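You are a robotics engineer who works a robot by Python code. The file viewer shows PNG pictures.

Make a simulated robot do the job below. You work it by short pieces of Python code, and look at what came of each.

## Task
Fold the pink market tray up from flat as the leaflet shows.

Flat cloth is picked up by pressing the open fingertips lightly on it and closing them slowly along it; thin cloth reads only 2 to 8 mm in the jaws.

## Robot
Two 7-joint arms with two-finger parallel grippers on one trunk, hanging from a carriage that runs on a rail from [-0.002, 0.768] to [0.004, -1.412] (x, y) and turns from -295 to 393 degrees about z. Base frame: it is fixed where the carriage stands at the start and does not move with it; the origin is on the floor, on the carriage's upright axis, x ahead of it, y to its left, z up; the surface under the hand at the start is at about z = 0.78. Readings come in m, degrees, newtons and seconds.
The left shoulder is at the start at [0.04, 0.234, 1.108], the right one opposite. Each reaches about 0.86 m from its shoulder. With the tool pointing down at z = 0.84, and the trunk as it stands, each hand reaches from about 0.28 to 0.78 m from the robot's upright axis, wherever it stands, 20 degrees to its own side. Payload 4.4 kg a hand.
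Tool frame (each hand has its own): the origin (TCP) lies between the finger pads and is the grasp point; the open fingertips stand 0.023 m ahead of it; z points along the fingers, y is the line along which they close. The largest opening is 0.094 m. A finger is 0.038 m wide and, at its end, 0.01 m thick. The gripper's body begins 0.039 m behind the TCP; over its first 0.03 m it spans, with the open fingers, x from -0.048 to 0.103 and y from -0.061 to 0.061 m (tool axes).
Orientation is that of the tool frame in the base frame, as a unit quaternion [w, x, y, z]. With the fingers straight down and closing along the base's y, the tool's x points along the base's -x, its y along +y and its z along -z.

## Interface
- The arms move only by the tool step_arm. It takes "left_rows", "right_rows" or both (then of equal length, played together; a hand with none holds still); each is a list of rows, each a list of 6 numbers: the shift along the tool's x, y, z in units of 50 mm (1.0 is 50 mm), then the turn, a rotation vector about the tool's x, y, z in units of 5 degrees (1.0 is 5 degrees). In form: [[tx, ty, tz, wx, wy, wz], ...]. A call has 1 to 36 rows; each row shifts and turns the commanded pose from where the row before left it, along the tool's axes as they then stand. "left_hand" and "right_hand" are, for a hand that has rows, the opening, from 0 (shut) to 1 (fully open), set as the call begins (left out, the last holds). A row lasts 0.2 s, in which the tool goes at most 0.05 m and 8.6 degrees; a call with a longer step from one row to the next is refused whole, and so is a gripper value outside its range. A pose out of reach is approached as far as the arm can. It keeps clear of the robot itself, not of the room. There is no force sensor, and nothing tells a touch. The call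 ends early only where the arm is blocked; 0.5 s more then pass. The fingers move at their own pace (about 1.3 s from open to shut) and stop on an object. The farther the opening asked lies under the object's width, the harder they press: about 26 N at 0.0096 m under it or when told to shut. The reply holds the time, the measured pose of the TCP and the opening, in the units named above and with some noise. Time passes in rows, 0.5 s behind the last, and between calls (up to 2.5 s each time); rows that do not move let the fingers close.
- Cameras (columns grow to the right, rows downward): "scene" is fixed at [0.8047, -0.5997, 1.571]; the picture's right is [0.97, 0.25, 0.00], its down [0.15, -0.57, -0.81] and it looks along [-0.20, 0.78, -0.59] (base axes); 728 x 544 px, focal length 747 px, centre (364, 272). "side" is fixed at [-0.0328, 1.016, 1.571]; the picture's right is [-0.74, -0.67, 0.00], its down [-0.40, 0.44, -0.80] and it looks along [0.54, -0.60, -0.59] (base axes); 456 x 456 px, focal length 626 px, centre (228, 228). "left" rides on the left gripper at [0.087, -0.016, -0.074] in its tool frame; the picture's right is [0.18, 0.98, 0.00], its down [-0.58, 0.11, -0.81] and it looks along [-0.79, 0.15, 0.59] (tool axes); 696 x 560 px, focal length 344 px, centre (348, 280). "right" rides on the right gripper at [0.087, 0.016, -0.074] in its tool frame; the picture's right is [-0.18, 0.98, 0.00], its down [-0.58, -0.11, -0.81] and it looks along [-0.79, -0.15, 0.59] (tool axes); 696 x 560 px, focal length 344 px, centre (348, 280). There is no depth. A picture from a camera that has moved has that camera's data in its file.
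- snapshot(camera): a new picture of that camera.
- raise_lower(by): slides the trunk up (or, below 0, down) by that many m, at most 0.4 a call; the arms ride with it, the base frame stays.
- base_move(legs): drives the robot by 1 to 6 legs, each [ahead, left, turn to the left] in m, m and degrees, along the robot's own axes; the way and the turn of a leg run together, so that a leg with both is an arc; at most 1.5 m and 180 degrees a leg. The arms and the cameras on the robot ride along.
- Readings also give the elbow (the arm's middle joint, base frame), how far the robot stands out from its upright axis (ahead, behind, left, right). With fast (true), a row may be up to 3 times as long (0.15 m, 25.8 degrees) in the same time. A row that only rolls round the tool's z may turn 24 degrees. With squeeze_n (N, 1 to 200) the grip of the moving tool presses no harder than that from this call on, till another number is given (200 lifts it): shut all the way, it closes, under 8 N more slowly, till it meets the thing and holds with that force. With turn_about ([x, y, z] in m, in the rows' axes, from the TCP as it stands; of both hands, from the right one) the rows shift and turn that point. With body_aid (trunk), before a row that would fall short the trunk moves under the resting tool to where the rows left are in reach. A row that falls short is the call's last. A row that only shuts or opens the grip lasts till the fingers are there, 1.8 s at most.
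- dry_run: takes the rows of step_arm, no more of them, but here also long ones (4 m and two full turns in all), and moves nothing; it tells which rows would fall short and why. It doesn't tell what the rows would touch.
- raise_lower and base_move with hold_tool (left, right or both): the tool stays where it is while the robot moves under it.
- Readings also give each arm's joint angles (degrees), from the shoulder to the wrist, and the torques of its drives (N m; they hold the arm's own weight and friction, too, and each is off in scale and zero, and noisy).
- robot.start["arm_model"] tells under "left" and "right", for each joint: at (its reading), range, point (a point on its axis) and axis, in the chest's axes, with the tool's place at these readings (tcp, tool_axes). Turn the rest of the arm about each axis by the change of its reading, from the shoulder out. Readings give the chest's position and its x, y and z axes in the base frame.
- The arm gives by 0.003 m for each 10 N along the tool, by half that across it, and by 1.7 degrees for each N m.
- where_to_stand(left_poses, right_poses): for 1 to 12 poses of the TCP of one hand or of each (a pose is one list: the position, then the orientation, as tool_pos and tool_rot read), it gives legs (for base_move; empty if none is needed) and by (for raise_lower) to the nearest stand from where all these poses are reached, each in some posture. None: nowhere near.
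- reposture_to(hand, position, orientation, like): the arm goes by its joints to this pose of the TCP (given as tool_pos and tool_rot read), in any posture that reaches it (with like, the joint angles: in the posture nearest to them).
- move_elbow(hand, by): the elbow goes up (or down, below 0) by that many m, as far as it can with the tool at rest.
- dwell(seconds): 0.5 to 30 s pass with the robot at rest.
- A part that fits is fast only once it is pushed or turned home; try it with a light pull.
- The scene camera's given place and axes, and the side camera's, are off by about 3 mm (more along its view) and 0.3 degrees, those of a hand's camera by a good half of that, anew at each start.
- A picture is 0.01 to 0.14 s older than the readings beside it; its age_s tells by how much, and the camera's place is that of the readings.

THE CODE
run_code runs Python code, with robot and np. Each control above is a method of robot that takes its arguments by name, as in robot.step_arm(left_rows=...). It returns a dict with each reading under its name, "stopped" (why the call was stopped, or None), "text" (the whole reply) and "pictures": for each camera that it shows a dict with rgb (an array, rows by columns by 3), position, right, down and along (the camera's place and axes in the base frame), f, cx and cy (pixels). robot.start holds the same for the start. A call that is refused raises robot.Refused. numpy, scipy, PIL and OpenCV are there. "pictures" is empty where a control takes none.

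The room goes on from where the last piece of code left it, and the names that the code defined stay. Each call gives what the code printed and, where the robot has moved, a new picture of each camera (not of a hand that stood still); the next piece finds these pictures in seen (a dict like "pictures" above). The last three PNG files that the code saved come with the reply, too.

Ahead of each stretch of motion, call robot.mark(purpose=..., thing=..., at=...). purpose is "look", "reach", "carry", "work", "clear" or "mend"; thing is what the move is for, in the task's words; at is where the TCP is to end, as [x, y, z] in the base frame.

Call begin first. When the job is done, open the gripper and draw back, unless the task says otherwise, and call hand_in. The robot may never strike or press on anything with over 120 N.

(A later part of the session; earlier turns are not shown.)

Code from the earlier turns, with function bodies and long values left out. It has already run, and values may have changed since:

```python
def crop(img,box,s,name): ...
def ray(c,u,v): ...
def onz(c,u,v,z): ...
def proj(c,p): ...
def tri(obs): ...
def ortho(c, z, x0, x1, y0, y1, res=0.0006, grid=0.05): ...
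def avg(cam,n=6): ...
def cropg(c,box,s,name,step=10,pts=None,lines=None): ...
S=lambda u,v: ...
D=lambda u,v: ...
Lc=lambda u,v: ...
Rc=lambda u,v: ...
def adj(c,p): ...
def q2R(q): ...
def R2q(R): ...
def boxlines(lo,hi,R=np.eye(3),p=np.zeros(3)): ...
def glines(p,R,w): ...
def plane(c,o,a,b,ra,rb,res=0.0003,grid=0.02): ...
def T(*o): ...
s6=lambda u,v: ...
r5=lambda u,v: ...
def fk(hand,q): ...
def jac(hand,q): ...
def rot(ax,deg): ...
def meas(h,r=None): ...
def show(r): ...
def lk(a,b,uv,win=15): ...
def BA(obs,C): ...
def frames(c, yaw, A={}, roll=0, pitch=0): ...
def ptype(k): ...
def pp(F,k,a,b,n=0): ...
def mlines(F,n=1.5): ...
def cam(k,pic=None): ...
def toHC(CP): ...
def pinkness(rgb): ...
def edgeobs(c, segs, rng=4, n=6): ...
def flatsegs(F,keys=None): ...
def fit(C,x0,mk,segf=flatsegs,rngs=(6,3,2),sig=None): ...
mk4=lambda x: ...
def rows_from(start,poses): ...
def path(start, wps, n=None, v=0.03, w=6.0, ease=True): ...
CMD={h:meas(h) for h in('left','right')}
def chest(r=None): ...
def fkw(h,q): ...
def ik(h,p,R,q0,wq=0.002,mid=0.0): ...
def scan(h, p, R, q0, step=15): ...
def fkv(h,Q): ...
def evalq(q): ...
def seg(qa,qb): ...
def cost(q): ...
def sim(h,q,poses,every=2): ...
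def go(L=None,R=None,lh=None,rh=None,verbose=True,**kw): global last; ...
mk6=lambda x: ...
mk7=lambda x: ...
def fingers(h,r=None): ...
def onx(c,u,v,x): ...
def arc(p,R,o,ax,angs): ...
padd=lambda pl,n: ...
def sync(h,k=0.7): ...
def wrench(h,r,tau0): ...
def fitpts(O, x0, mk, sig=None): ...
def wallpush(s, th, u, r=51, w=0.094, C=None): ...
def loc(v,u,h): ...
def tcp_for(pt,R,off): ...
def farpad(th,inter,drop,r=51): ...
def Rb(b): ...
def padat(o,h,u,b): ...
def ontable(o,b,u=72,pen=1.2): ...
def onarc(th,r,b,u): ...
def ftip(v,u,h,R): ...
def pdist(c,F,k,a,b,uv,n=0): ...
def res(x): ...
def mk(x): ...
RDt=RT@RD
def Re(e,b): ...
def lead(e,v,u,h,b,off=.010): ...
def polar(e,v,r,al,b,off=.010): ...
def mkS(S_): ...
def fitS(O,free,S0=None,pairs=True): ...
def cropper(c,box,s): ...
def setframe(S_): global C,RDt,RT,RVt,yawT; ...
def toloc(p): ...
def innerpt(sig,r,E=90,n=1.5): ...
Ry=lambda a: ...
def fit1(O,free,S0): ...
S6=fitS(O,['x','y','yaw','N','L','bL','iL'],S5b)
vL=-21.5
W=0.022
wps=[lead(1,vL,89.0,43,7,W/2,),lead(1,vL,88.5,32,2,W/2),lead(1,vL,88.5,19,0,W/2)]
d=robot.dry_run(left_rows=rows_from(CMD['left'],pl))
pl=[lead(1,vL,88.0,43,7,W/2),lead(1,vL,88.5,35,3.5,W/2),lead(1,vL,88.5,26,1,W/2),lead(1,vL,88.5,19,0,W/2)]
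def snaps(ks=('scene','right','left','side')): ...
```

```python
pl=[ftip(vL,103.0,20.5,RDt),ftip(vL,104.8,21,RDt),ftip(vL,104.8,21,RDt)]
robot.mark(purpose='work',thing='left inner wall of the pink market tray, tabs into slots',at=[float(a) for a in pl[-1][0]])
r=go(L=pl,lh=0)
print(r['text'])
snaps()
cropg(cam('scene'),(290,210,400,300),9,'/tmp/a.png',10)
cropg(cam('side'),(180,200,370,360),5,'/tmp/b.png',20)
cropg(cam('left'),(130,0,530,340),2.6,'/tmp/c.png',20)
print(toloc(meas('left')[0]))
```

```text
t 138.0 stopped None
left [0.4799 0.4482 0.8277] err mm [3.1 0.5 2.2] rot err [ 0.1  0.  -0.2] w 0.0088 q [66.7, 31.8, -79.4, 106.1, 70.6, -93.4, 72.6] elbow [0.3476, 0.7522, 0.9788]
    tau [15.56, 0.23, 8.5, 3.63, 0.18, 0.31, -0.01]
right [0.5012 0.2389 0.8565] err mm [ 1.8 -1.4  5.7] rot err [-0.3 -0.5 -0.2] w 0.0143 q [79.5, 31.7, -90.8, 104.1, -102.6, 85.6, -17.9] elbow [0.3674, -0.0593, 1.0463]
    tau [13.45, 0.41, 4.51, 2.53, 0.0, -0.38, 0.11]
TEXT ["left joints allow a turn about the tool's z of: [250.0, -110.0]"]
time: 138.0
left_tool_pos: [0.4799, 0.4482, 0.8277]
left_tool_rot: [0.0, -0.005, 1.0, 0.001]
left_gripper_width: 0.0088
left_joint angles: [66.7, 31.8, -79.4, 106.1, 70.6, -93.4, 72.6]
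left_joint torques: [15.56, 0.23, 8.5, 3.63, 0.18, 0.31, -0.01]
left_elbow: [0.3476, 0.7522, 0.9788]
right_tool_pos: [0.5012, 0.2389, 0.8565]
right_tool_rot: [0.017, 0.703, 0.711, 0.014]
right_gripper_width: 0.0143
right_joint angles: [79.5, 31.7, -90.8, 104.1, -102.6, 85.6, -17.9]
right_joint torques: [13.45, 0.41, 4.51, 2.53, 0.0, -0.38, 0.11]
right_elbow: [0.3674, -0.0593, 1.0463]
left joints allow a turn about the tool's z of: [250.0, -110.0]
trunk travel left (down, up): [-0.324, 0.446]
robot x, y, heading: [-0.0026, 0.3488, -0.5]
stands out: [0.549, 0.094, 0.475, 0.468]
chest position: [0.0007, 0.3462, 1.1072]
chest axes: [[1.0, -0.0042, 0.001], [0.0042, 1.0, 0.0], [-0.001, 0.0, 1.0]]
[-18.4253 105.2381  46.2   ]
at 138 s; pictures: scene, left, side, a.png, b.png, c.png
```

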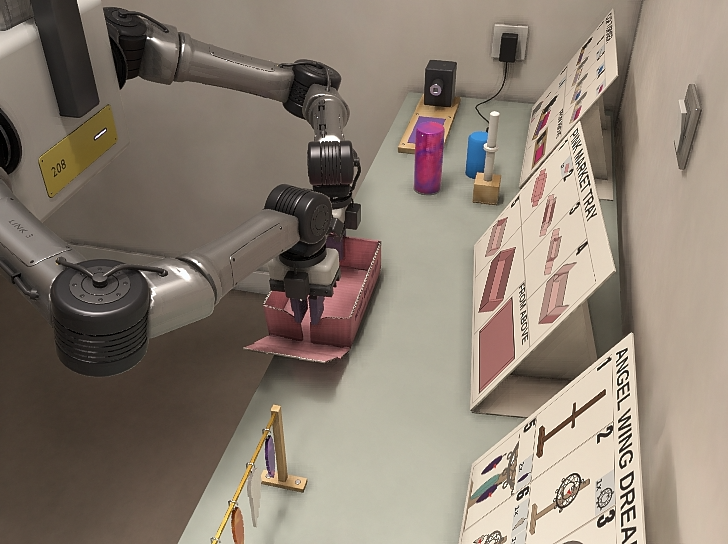

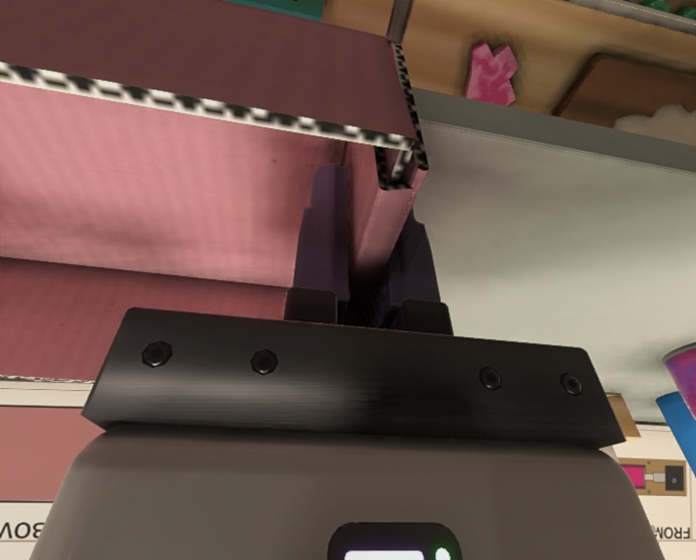

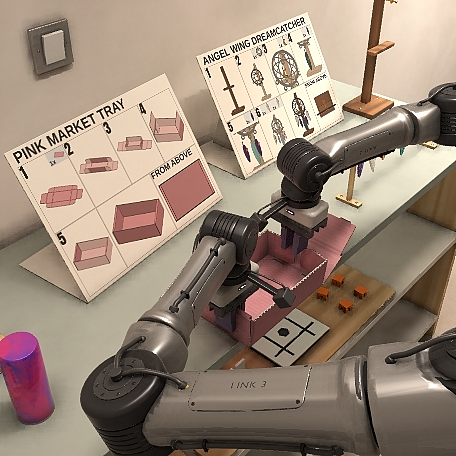

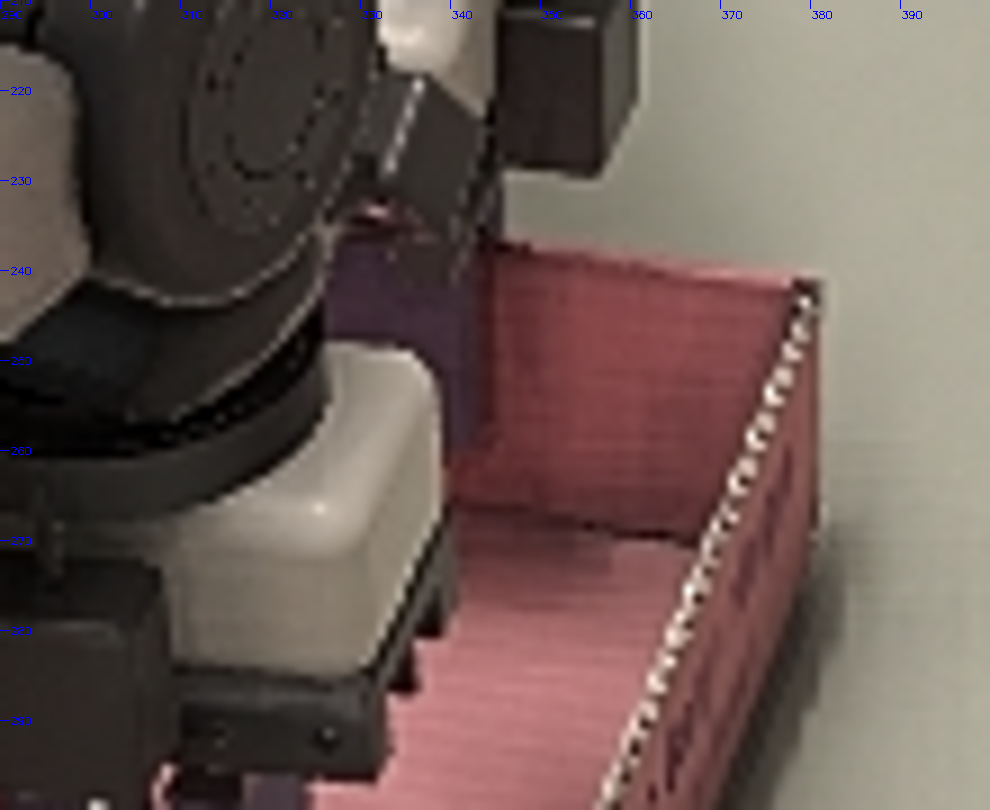

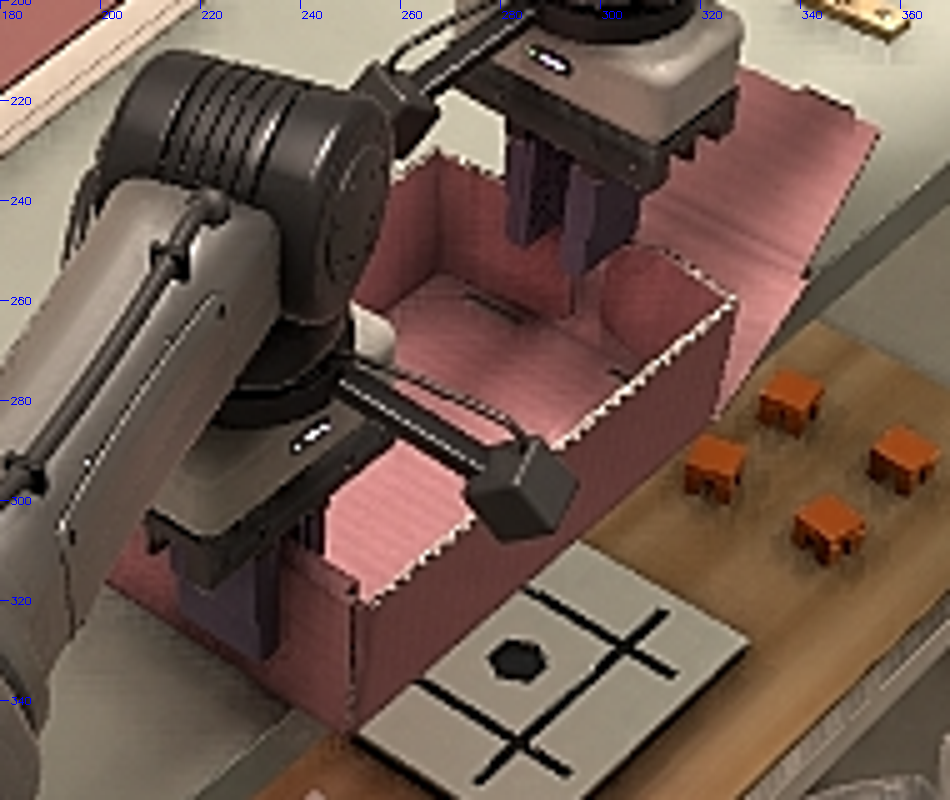

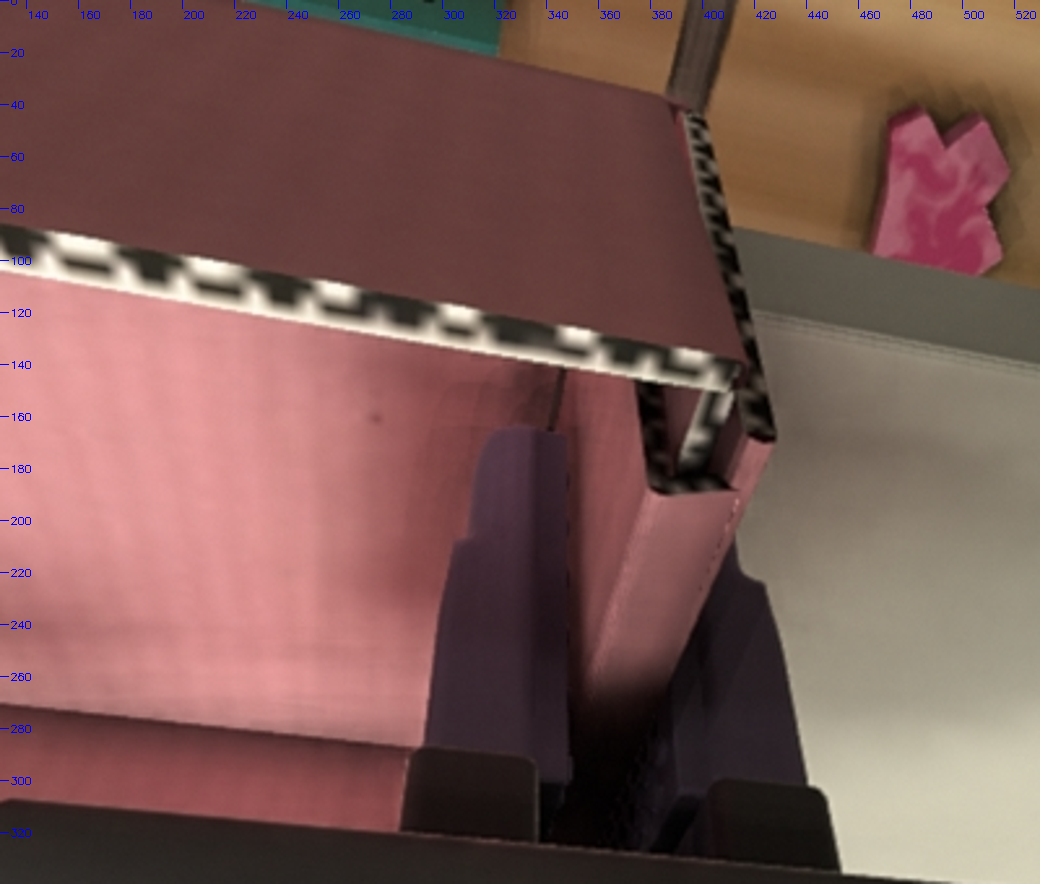

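```python
pl=[ftip(vL,104.5,h,RDt) for h in(18,12,6,2,-1,-3.5)]
robot.mark(purpose='work',thing='top of the left inner wall, tabs into slots',at=[float(a) for a in pl[-1][0]])
r=go(L=pl,lh=0,squeeze_n=9)
snaps()
cropg(cam('scene'),(290,210,400,300),9,'/tmp/a.png',10)
cropg(cam('side'),(180,200,370,360),5,'/tmp/b.png',20)
cropg(cam('left'),(130,0,530,340),2.6,'/tmp/c.png',20)
print(toloc(meas('left')[0]))
```

```text
t 139.5 stopped None
left [0.4794 0.4484 0.8076] err mm [2.6 1.  6.6] rot err [ 0.2 -0.1 -0.4] w 0.0096 q [65.0, 31.5, -80.3, 104.8, 68.5, -91.9, 72.0] elbow [0.3482, 0.7465, 0.9678]
    tau [11.05, 0.99, 6.16, 2.63, 0.04, 0.68, -0.09]
right [0.5014 0.239  0.8566] err mm [ 2.  -1.3  5.8] rot err [-0.3 -0.5 -0.2] w 0.0142 q [79.5, 31.7, -90.8, 104.1, -102.6, 85.6, -17.9] elbow [0.3674, -0.0593, 1.0463]
    tau [13.59, 0.36, 4.4, 2.14, 0.08, -0.44, 0.1]
TEXT ["left joints allow a turn about the tool's z of: [250.0, -110.0]"]
[-18.9226 105.4447  26.1   ]
at 140 s; pictures: scene, left, side, a.png, b.png, c.png
```

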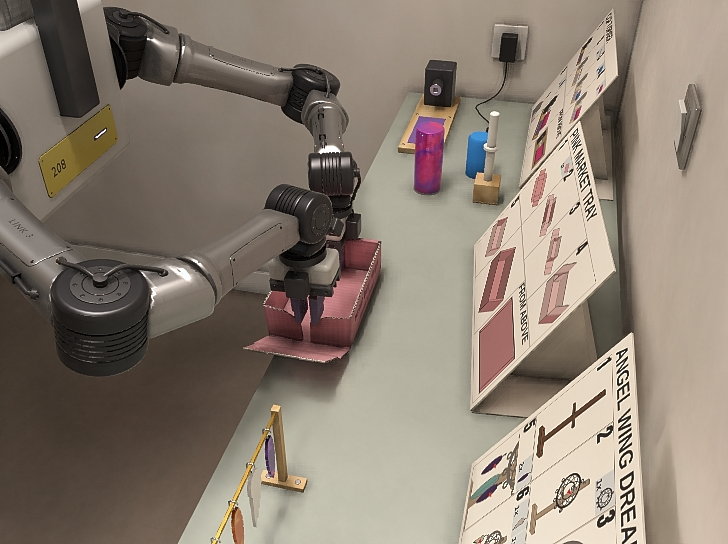

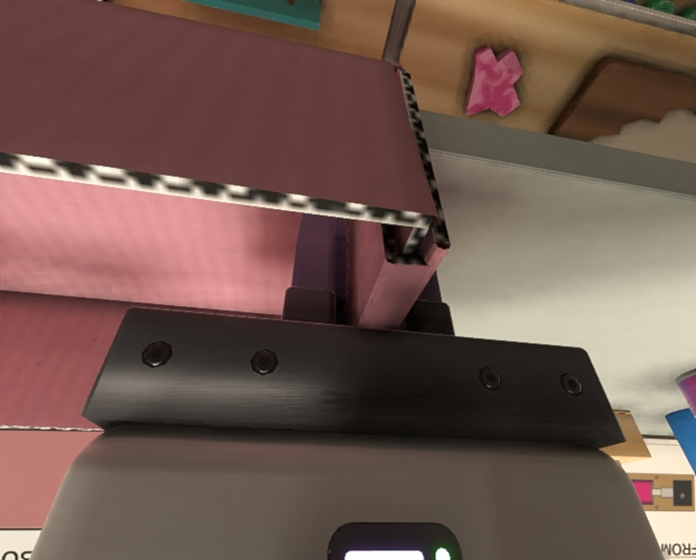

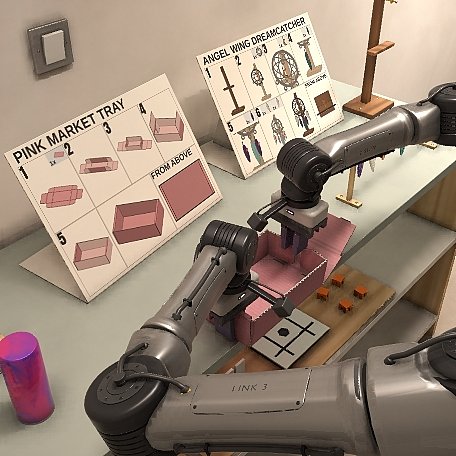

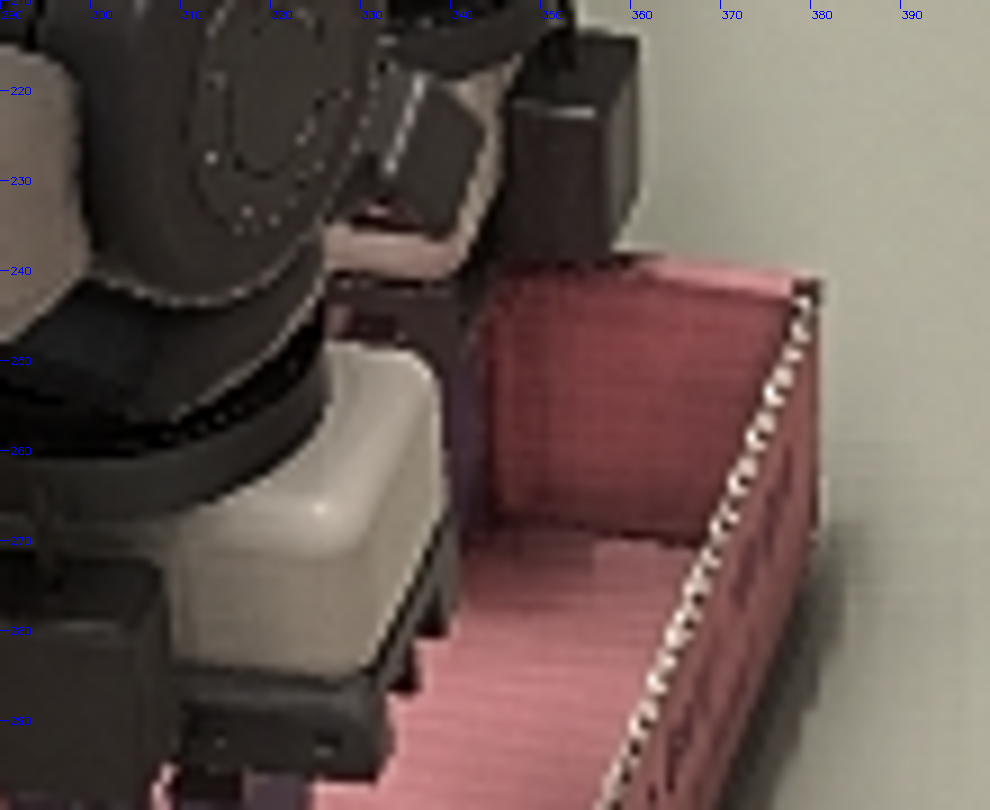

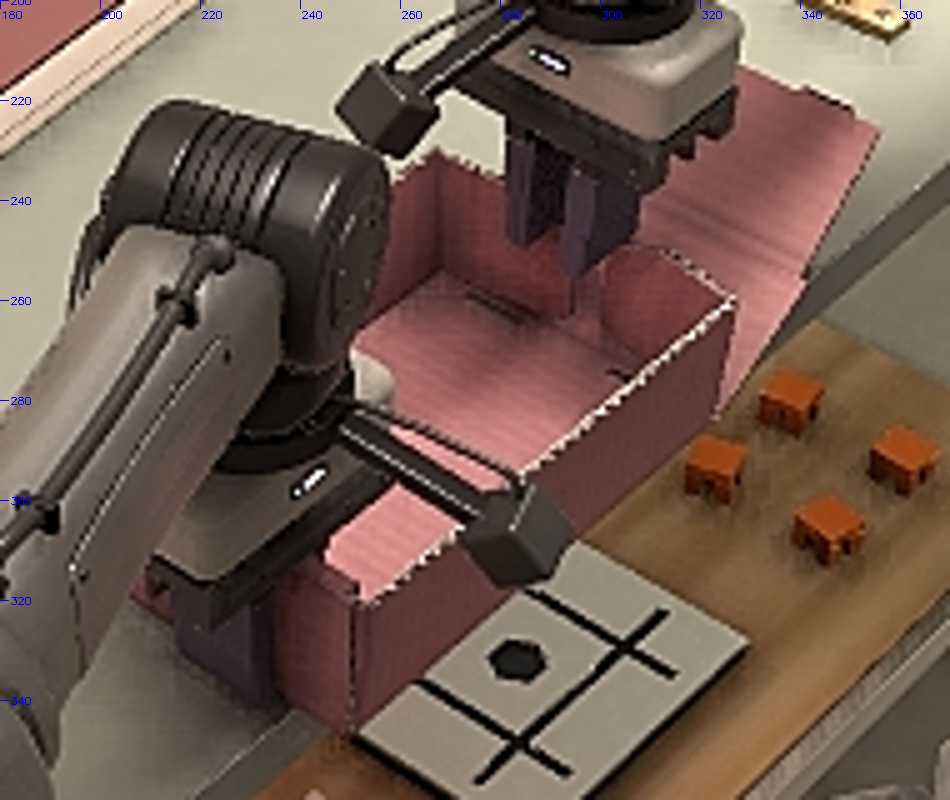

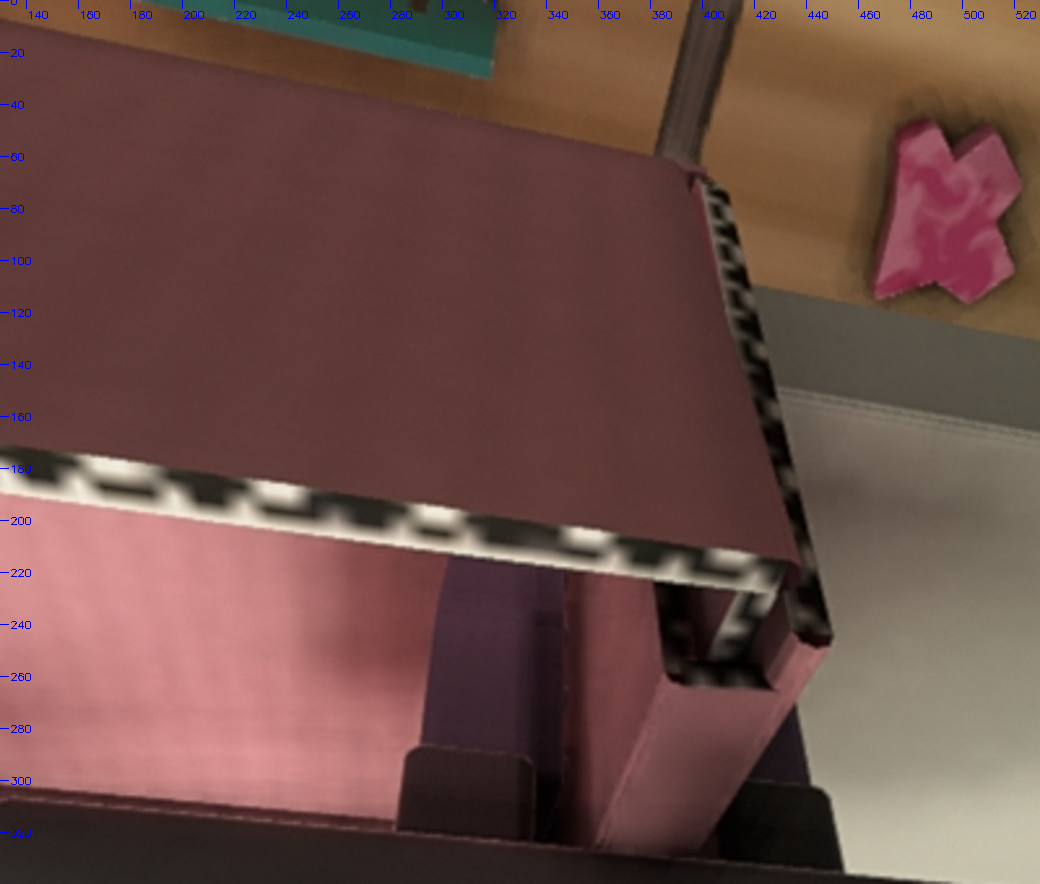

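```python
pl=[ftip(vL,104.5,h,RDt) for h in(-4.5,-5.5)]
r=go(L=pl,lh=0,squeeze_n=200)
snaps()
cropg(cam('scene'),(320,225,390,285),14,'/tmp/a.png',10)
cropg(cam('left'),(340,170,480,330),6,'/tmp/c.png',10)
print(toloc(meas('left')[0]))
```

```text
t 140.3 stopped None
left [0.4794 0.4483 0.8071] err mm [2.6 0.9 8.1] rot err [ 0.3  0.  -0.4] w 0.0092 q [65.0, 31.4, -80.3, 104.7, 68.5, -92.0, 72.0] elbow [0.3482, 0.7465, 0.9678]
    tau [9.35, 1.46, 5.2, 1.91, 0.08, 0.82, -0.15]
right [0.5014 0.2391 0.8566] err mm [ 2.  -1.2  5.8] rot err [-0.3 -0.5 -0.2] w 0.0142 q [79.5, 31.7, -90.8, 104.1, -102.6, 85.6, -17.9] elbow [0.3674, -0.0593, 1.0463]
    tau [13.83, 0.2, 4.55, 2.29, 0.03, -0.46, 0.03]
TEXT ["left joints allow a turn about the tool's z of: [250.0, -110.0]"]
[-18.9239 105.3447  25.6   ]
at 140 s; pictures: scene, side, a.png, c.png
```

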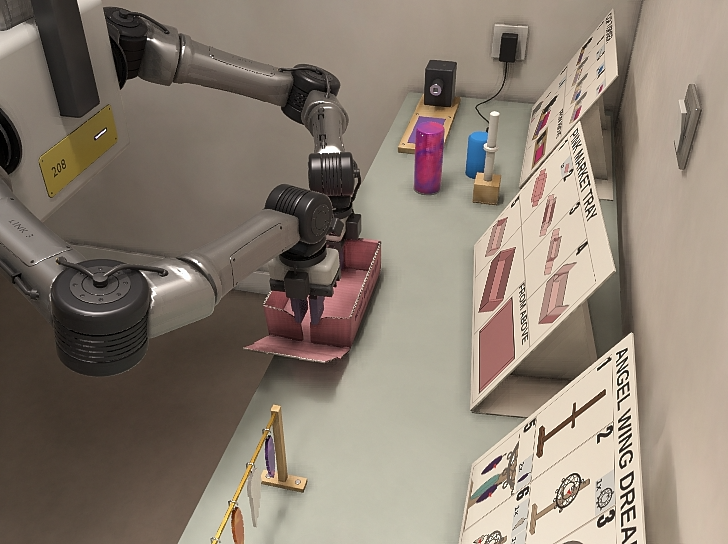

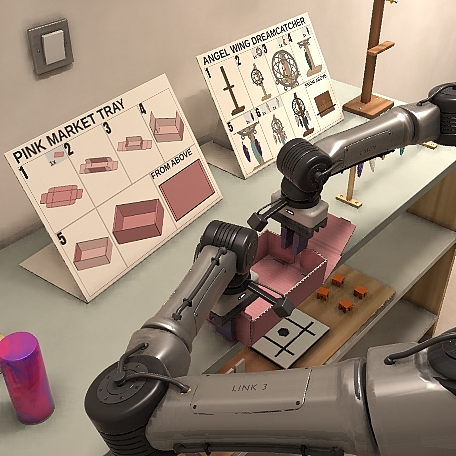

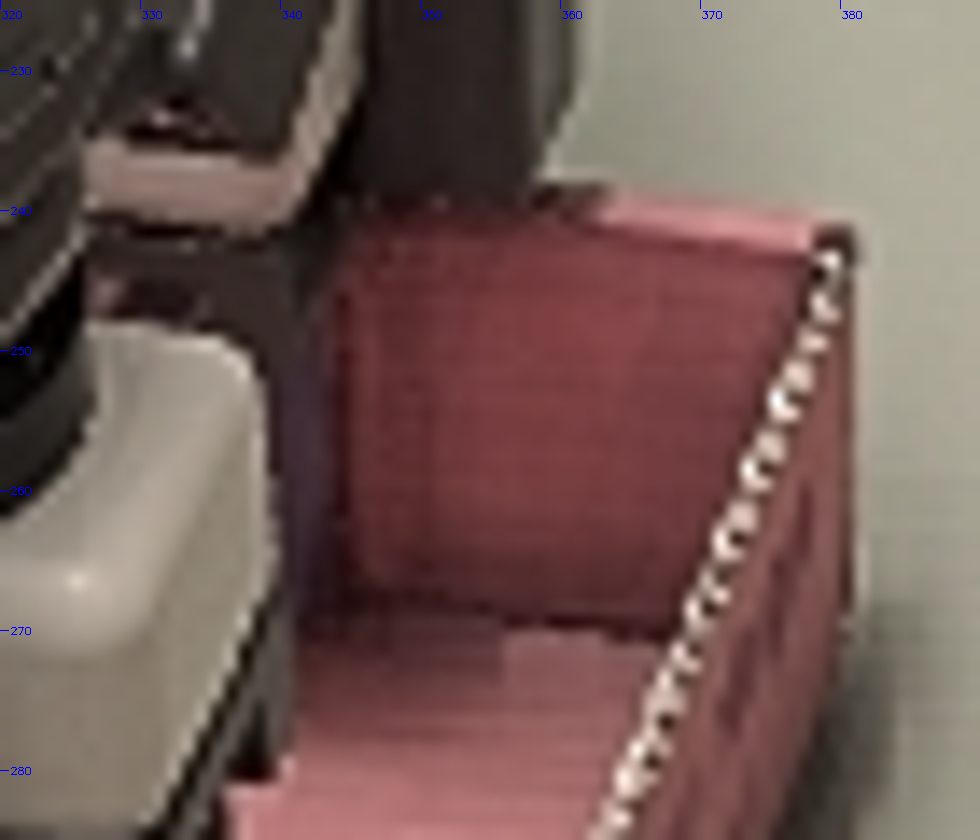

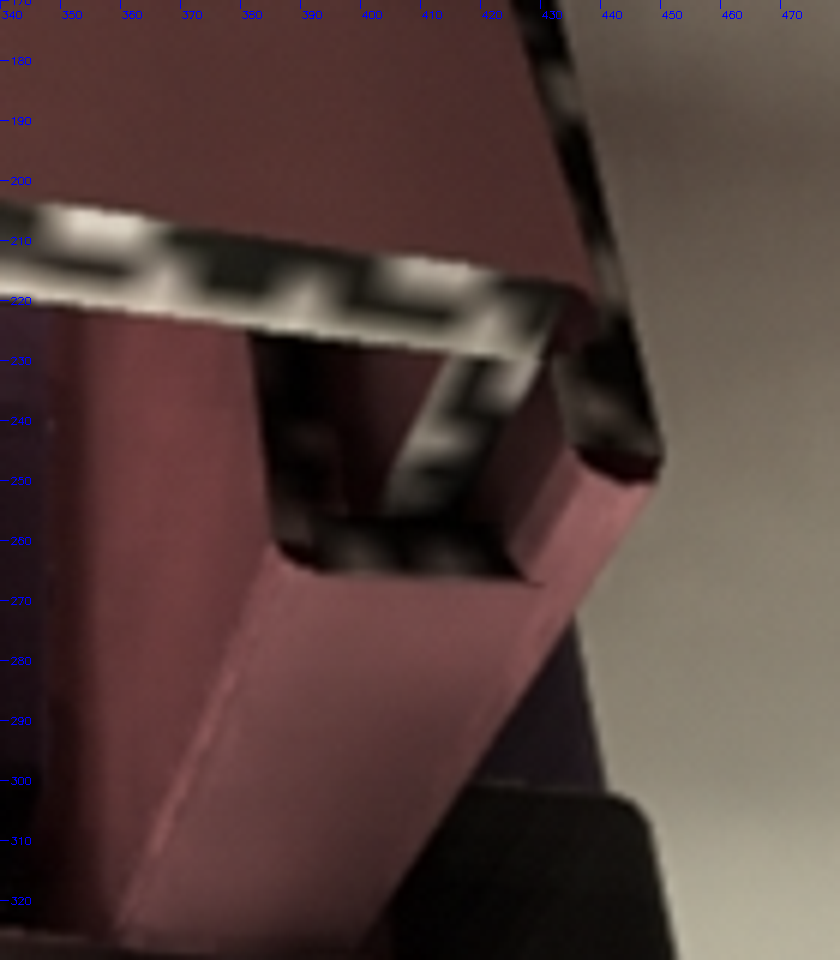

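```python
W=0.035;offR=W/2+.010;vR=-12
wps=[ftip(-1,-106,72,Ry(-87)),ftip(-6,-165,112,Ry(-48)),lead(-1,vR,226,108,18,offR)]
plR=path(CMD['right'],wps,v=0.03,w=8.0)
d=robot.dry_run(right_rows=rows_from(CMD['right'],plR));print(d['text'],len(plR))
for p_,R_ in plR: print(np.round(toloc(p_+R_@[0,0,.023])),end=' ')
rows=np.array(rows_from(CMD['right'],plR));print(np.linalg.norm(rows[:,3:],axis=1)*5)
```

```text
every row is in reach 14
[  -1. -104.   60.] [  -1. -108.   77.] [  -2. -117.   90.] [  -3. -128.  100.] [  -4. -142.  107.] [  -5. -156.  111.] [  -6. -169.  112.] [  -7. -181.  112.] [  -7. -194.  112.] [  -8. -207.  111.] [  -9. -220.  109.] [ -10. -234.  106.] [ -11. -246.  102.] [ -12. -252.  100.] [1.5962 4.5429 7.7588 7.7588 7.7588 7.7588 7.6404 7.7588 7.7588 7.7588 7.7588 7.7588 6.595  3.1035]
at 140 s; pictures: scene, side
```

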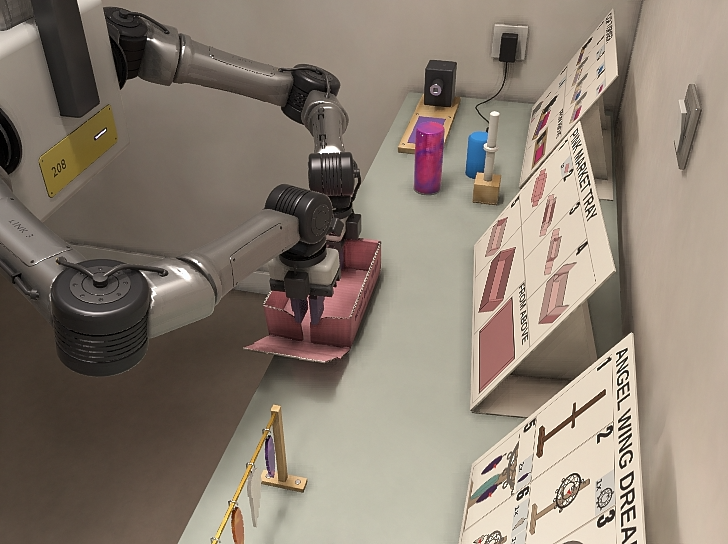

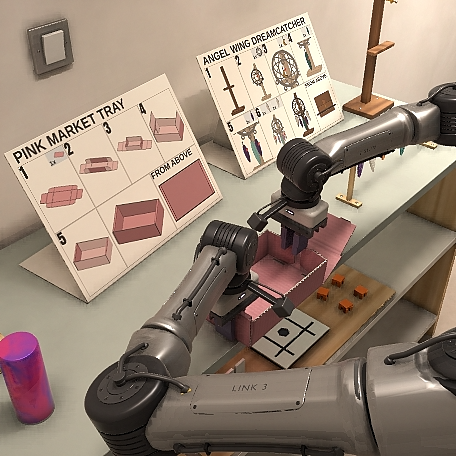

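```python
robot.mark(purpose='reach',thing='right end wall of the pink market tray',at=[float(a) for a in plR[-1][0]])
r=go(L=[ftip(vL,104.5,h,RDt) for h in(-4.5,-3.5,-2.5)],R=plR)
snaps()
cropg(cam('scene'),(230,200,420,400),4.6,'/tmp/a.png',20)
cropg(cam('side'),(180,160,400,360),4.4,'/tmp/b.png',20)
cropg(cam('right'),(200,0,696,340),2,'/tmp/c.png',50)
```

```text
t 143.5 stopped None
left [0.4792 0.4483 0.8071] err mm [2.4 0.9 5.1] rot err [ 0.2  0.  -0.3] w 0.0092 q [64.8, 31.4, -80.4, 104.5, 68.4, -91.7, 71.8] elbow [0.347, 0.7456, 0.9728]
    tau [11.33, 1.0, 6.41, 3.45, 0.28, 0.23, -0.04]
right [0.4936 0.0832 0.9027] err mm [ 2.5 -0.6 -0.2] rot err [ 0.2 -0.3 -0.3] w 0.0162 q [77.6, 58.4, -82.4, 108.2, -85.0, 75.4, -133.0] elbow [0.2529, -0.1928, 1.0647]
    tau [15.2, 4.2, 7.83, 2.89, 0.14, -0.17, 0.06]
TEXT ["left joints allow a turn about the tool's z of: [250.0, -110.0]", "right joints allow a turn about the tool's z of: [300.0, -40.0]"]
at 144 s; pictures: scene, right, side, a.png, b.png, c.png
```

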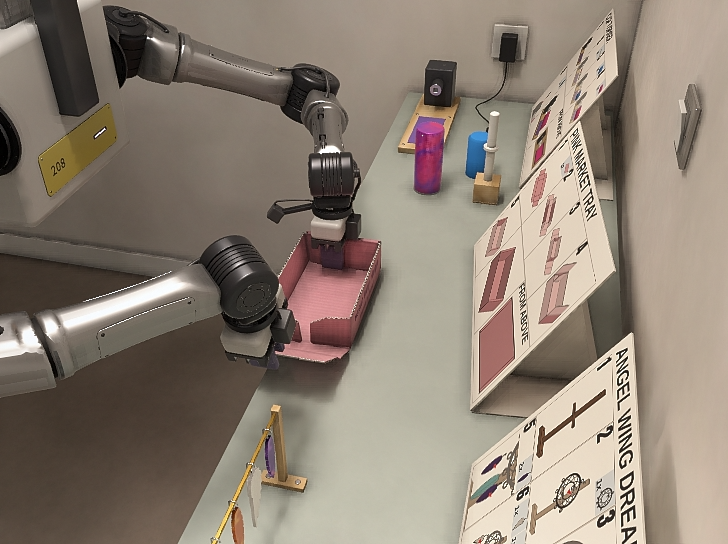

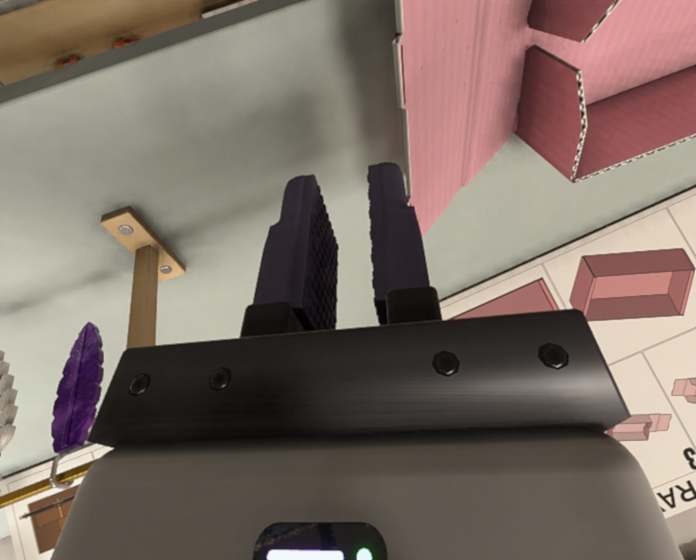

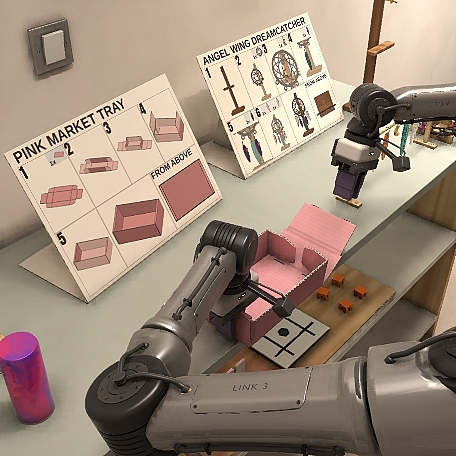

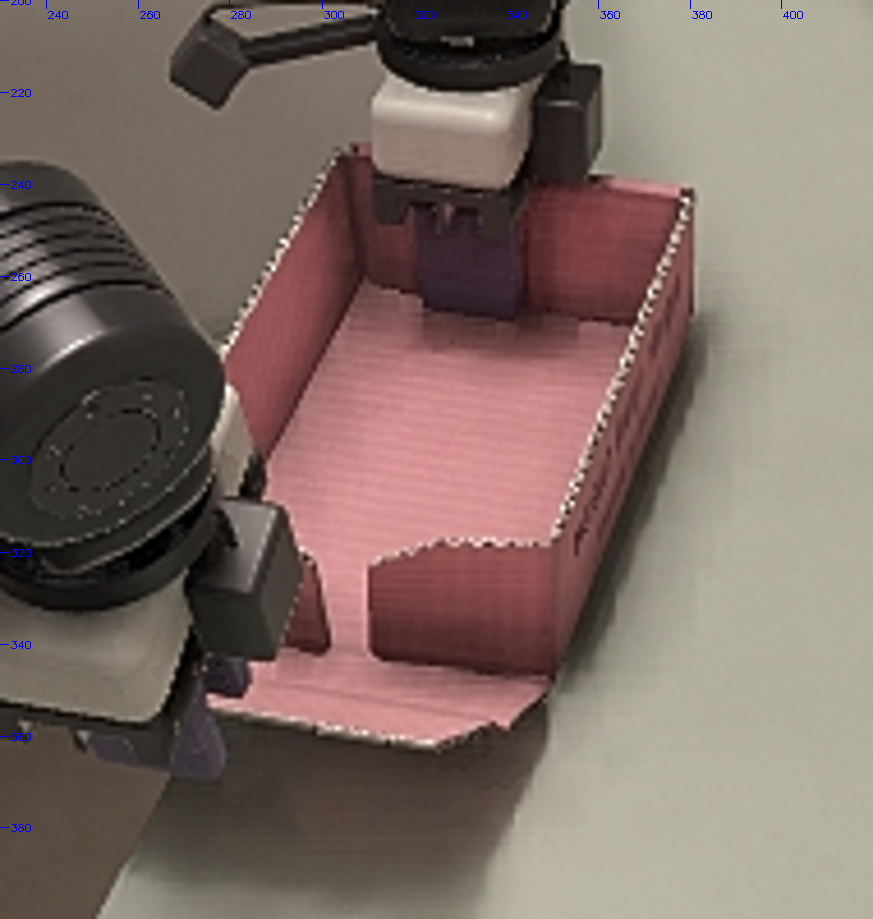

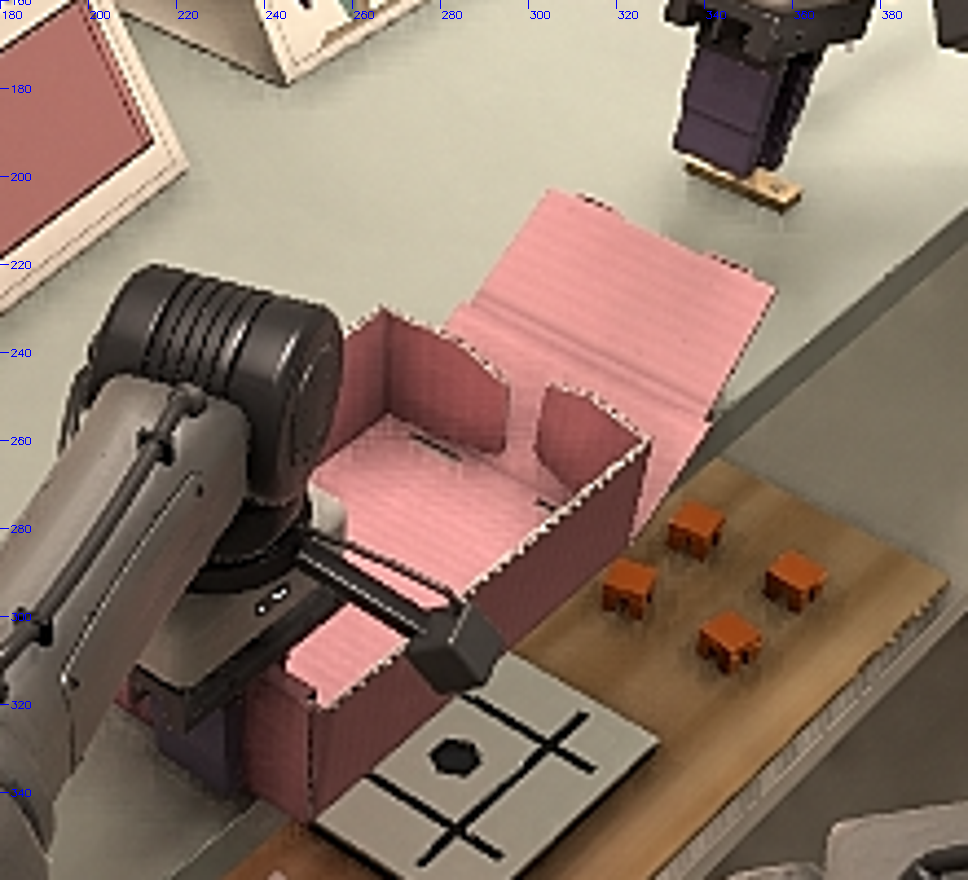

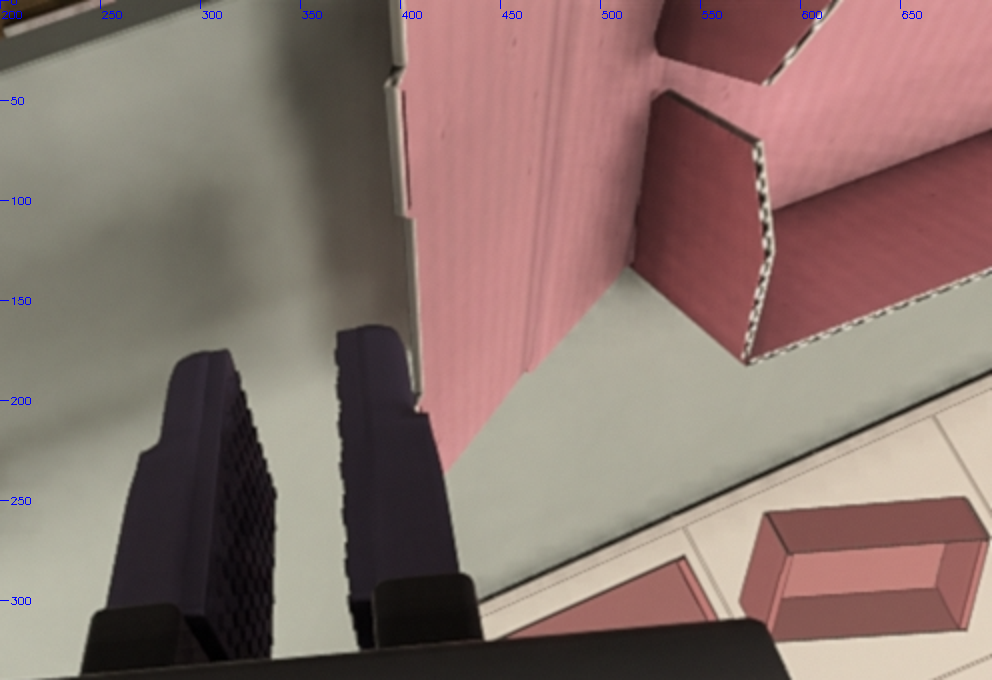

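```python
cs=cam('scene');o=cropper(cs,(230,200,420,400),4.6)
O=[o(436,746,'iR',61,61,0),o(508,727,'R',64,67.5,0),o(556,678,'R',0,67.5,0),o(555,543,'F',62,-104.5,0),o(688,197,'F',62,104.5,0),o(340,152,'N',62,104.5,0)]
cd=cam('side');o=cropper(cd,(180,160,400,360),4.4)
O+=[o(549,189,'iR',61,61,1.5),o(775,291,'iR',61,-61,0),o(711,423,'R',64,-67.5,0),o(461,305,'R',64,67.5,1.5),o(648,438,'N',62,-104.5,0),o(384,307,'F',62,-104.5,0),o(310,822,'L',0,-67.5,-1.5)]
c=cam('right');o=cropper(c,(200,0,696,340),2)
O+=[o(748,364,'F',62,-104.5,0),o(760,142,'FR',62.5,44.5,0),o(765,84,'NR',62.5,44.5,0),o(527,373,'R',64,67.5,1.5),o(403,217,'iR',64,-24,0),o(393,80,'iR',64,-46,0),o(628,266,'R',0,67.5,1.5)]
S7=dict(S6);S7.update(L=90,bL=88,iL=92,NL=90,FL=90,R=30,bR=2,iR=2)
S7=fitS(O,['x','y','yaw','N','F','NR','FR','R','bR','iR'],S7)
F=mkS(S7)
print('tip',toloc(pp(F,'iR',64,0,-1.5)),toloc(pp(F,'iR',61,0,-1.5)))
print('rack foot',[toloc(onz(c,u,v,.786)) for u,v in((101,217),(130,207),(185,270),(165,281))],toloc(onz(c,146,250,.786)))
cropg(c,(200,0,696,340),2,'/tmp/c.png',50,lines=mlines(F)+fingers('right'))
```

```text
{'x': 0.4978, 'y': 0.3445, 'yaw': 0.8, 'N': 86.7, 'F': 88.2, 'NR': 77.9, 'FR': 83.1, 'R': 29.1, 'bR': 3.8, 'iR': 4.3}
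res [0.7 0.7 3.4 0.5 1.4 1.  0.9 0.3 1.1 0.9 0.3 0.3 2.3 0.5 0.2 0.4 1.9 1.2 0.9 1.7]
tip [  -1.6685 -219.3109   71.0429] [  -1.6709 -216.9135   69.2394]
rack foot [array([  14.6144, -379.1244,    4.5   ]), array([  14.9797, -361.7444,    4.5   ]), array([  75.3325, -363.7689,    4.5   ]), array([  78.4561, -380.9732,    4.5   ])] [  47.2042 -374.0487    4.5   ]
at 144 s; pictures: c.png
```

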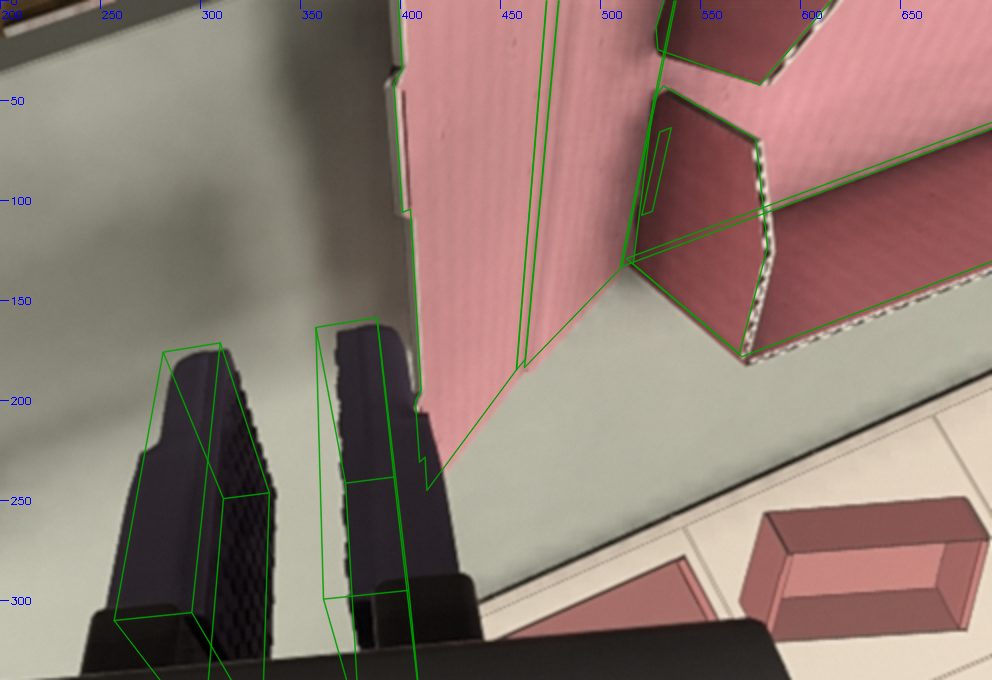

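```python
S7['x']=.4983;setframe(S7)
vR=-13
wps=[lead(-1,vR,233,80,23,offR),lead(-1,vR,229,51,25,offR),lead(-1,vR,213,46,25,offR)]
wps2=[lead(-1,vR,194.6,67.4,25,offR),lead(-1,vR,167,88.6,25,offR),lead(-1,vR,135.5,104,25,offR),lead(-1,vR,108,107.5,25,offR)]
plR=path(CMD['right'],[a+(0.022,) for a in wps]+[a+(0.017,) for a in wps2],w=8)
for p_,R_ in plR: print(np.round(toloc(p_+R_@[0,offR,.023])),end=' ')
d=robot.dry_run(right_rows=rows_from(CMD['right'],plR));print(d['text'],len(plR))
if 'every row' in d['text']:
    robot.mark(purpose='work',thing='right end wall of the pink market tray',at=[float(a) for a in plR[-1][0]])
    r=go(R=plR,rh=W/.094,squeeze_n=200)
    snaps()
    cropg(cam('scene'),(230,200,420,400),4.6,'/tmp/a.png',20)
    cropg(cam('side'),(180,160,400,360),4.4,'/tmp/b.png',20)
    cropg(cam('right'),(200,0,696,340),2,'/tmp/c.png',50)
```

```text
[ -12. -230.  101.] [ -13. -233.   85.] [ -13. -232.   63.] [ -13. -225.   48.] [ -13. -207.   49.] [ -13. -197.   64.] [ -13. -185.   76.] [ -13. -172.   85.] [ -13. -158.   94.] [ -13. -144.  101.] [ -13. -128.  105.] [ -13. -115.  107.] [ -13. -108.  108.] every row is in reach 13
t 146.6 stopped None
left [0.4791 0.4482 0.8071] err mm [2.3 0.8 5.1] rot err [ 0.2  0.  -0.3] w 0.0092 q [65.0, 31.4, -80.2, 104.7, 68.6, -92.0, 72.0] elbow [0.3471, 0.7465, 0.9692]
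    tau [11.96, 1.08, 6.43, 3.15, 0.52, 0.24, -0.12]
right [0.4888 0.2013 0.8975] err mm [ 1.5 -0.4 -0.7] rot err [-0.  -0.3 -0. ] w 0.0351 q [77.7, 46.8, -84.2, 110.1, -86.8, 68.0, -120.6] elbow [0.3108, -0.141, 1.0505]
    tau [17.18, 2.34, 8.35, 2.38, 0.28, -0.48, -0.03]
TEXT ["right joints allow a turn about the tool's z of: [290.0, -50.0]"]
at 147 s; pictures: scene, right, side, a.png, b.png, c.png
```

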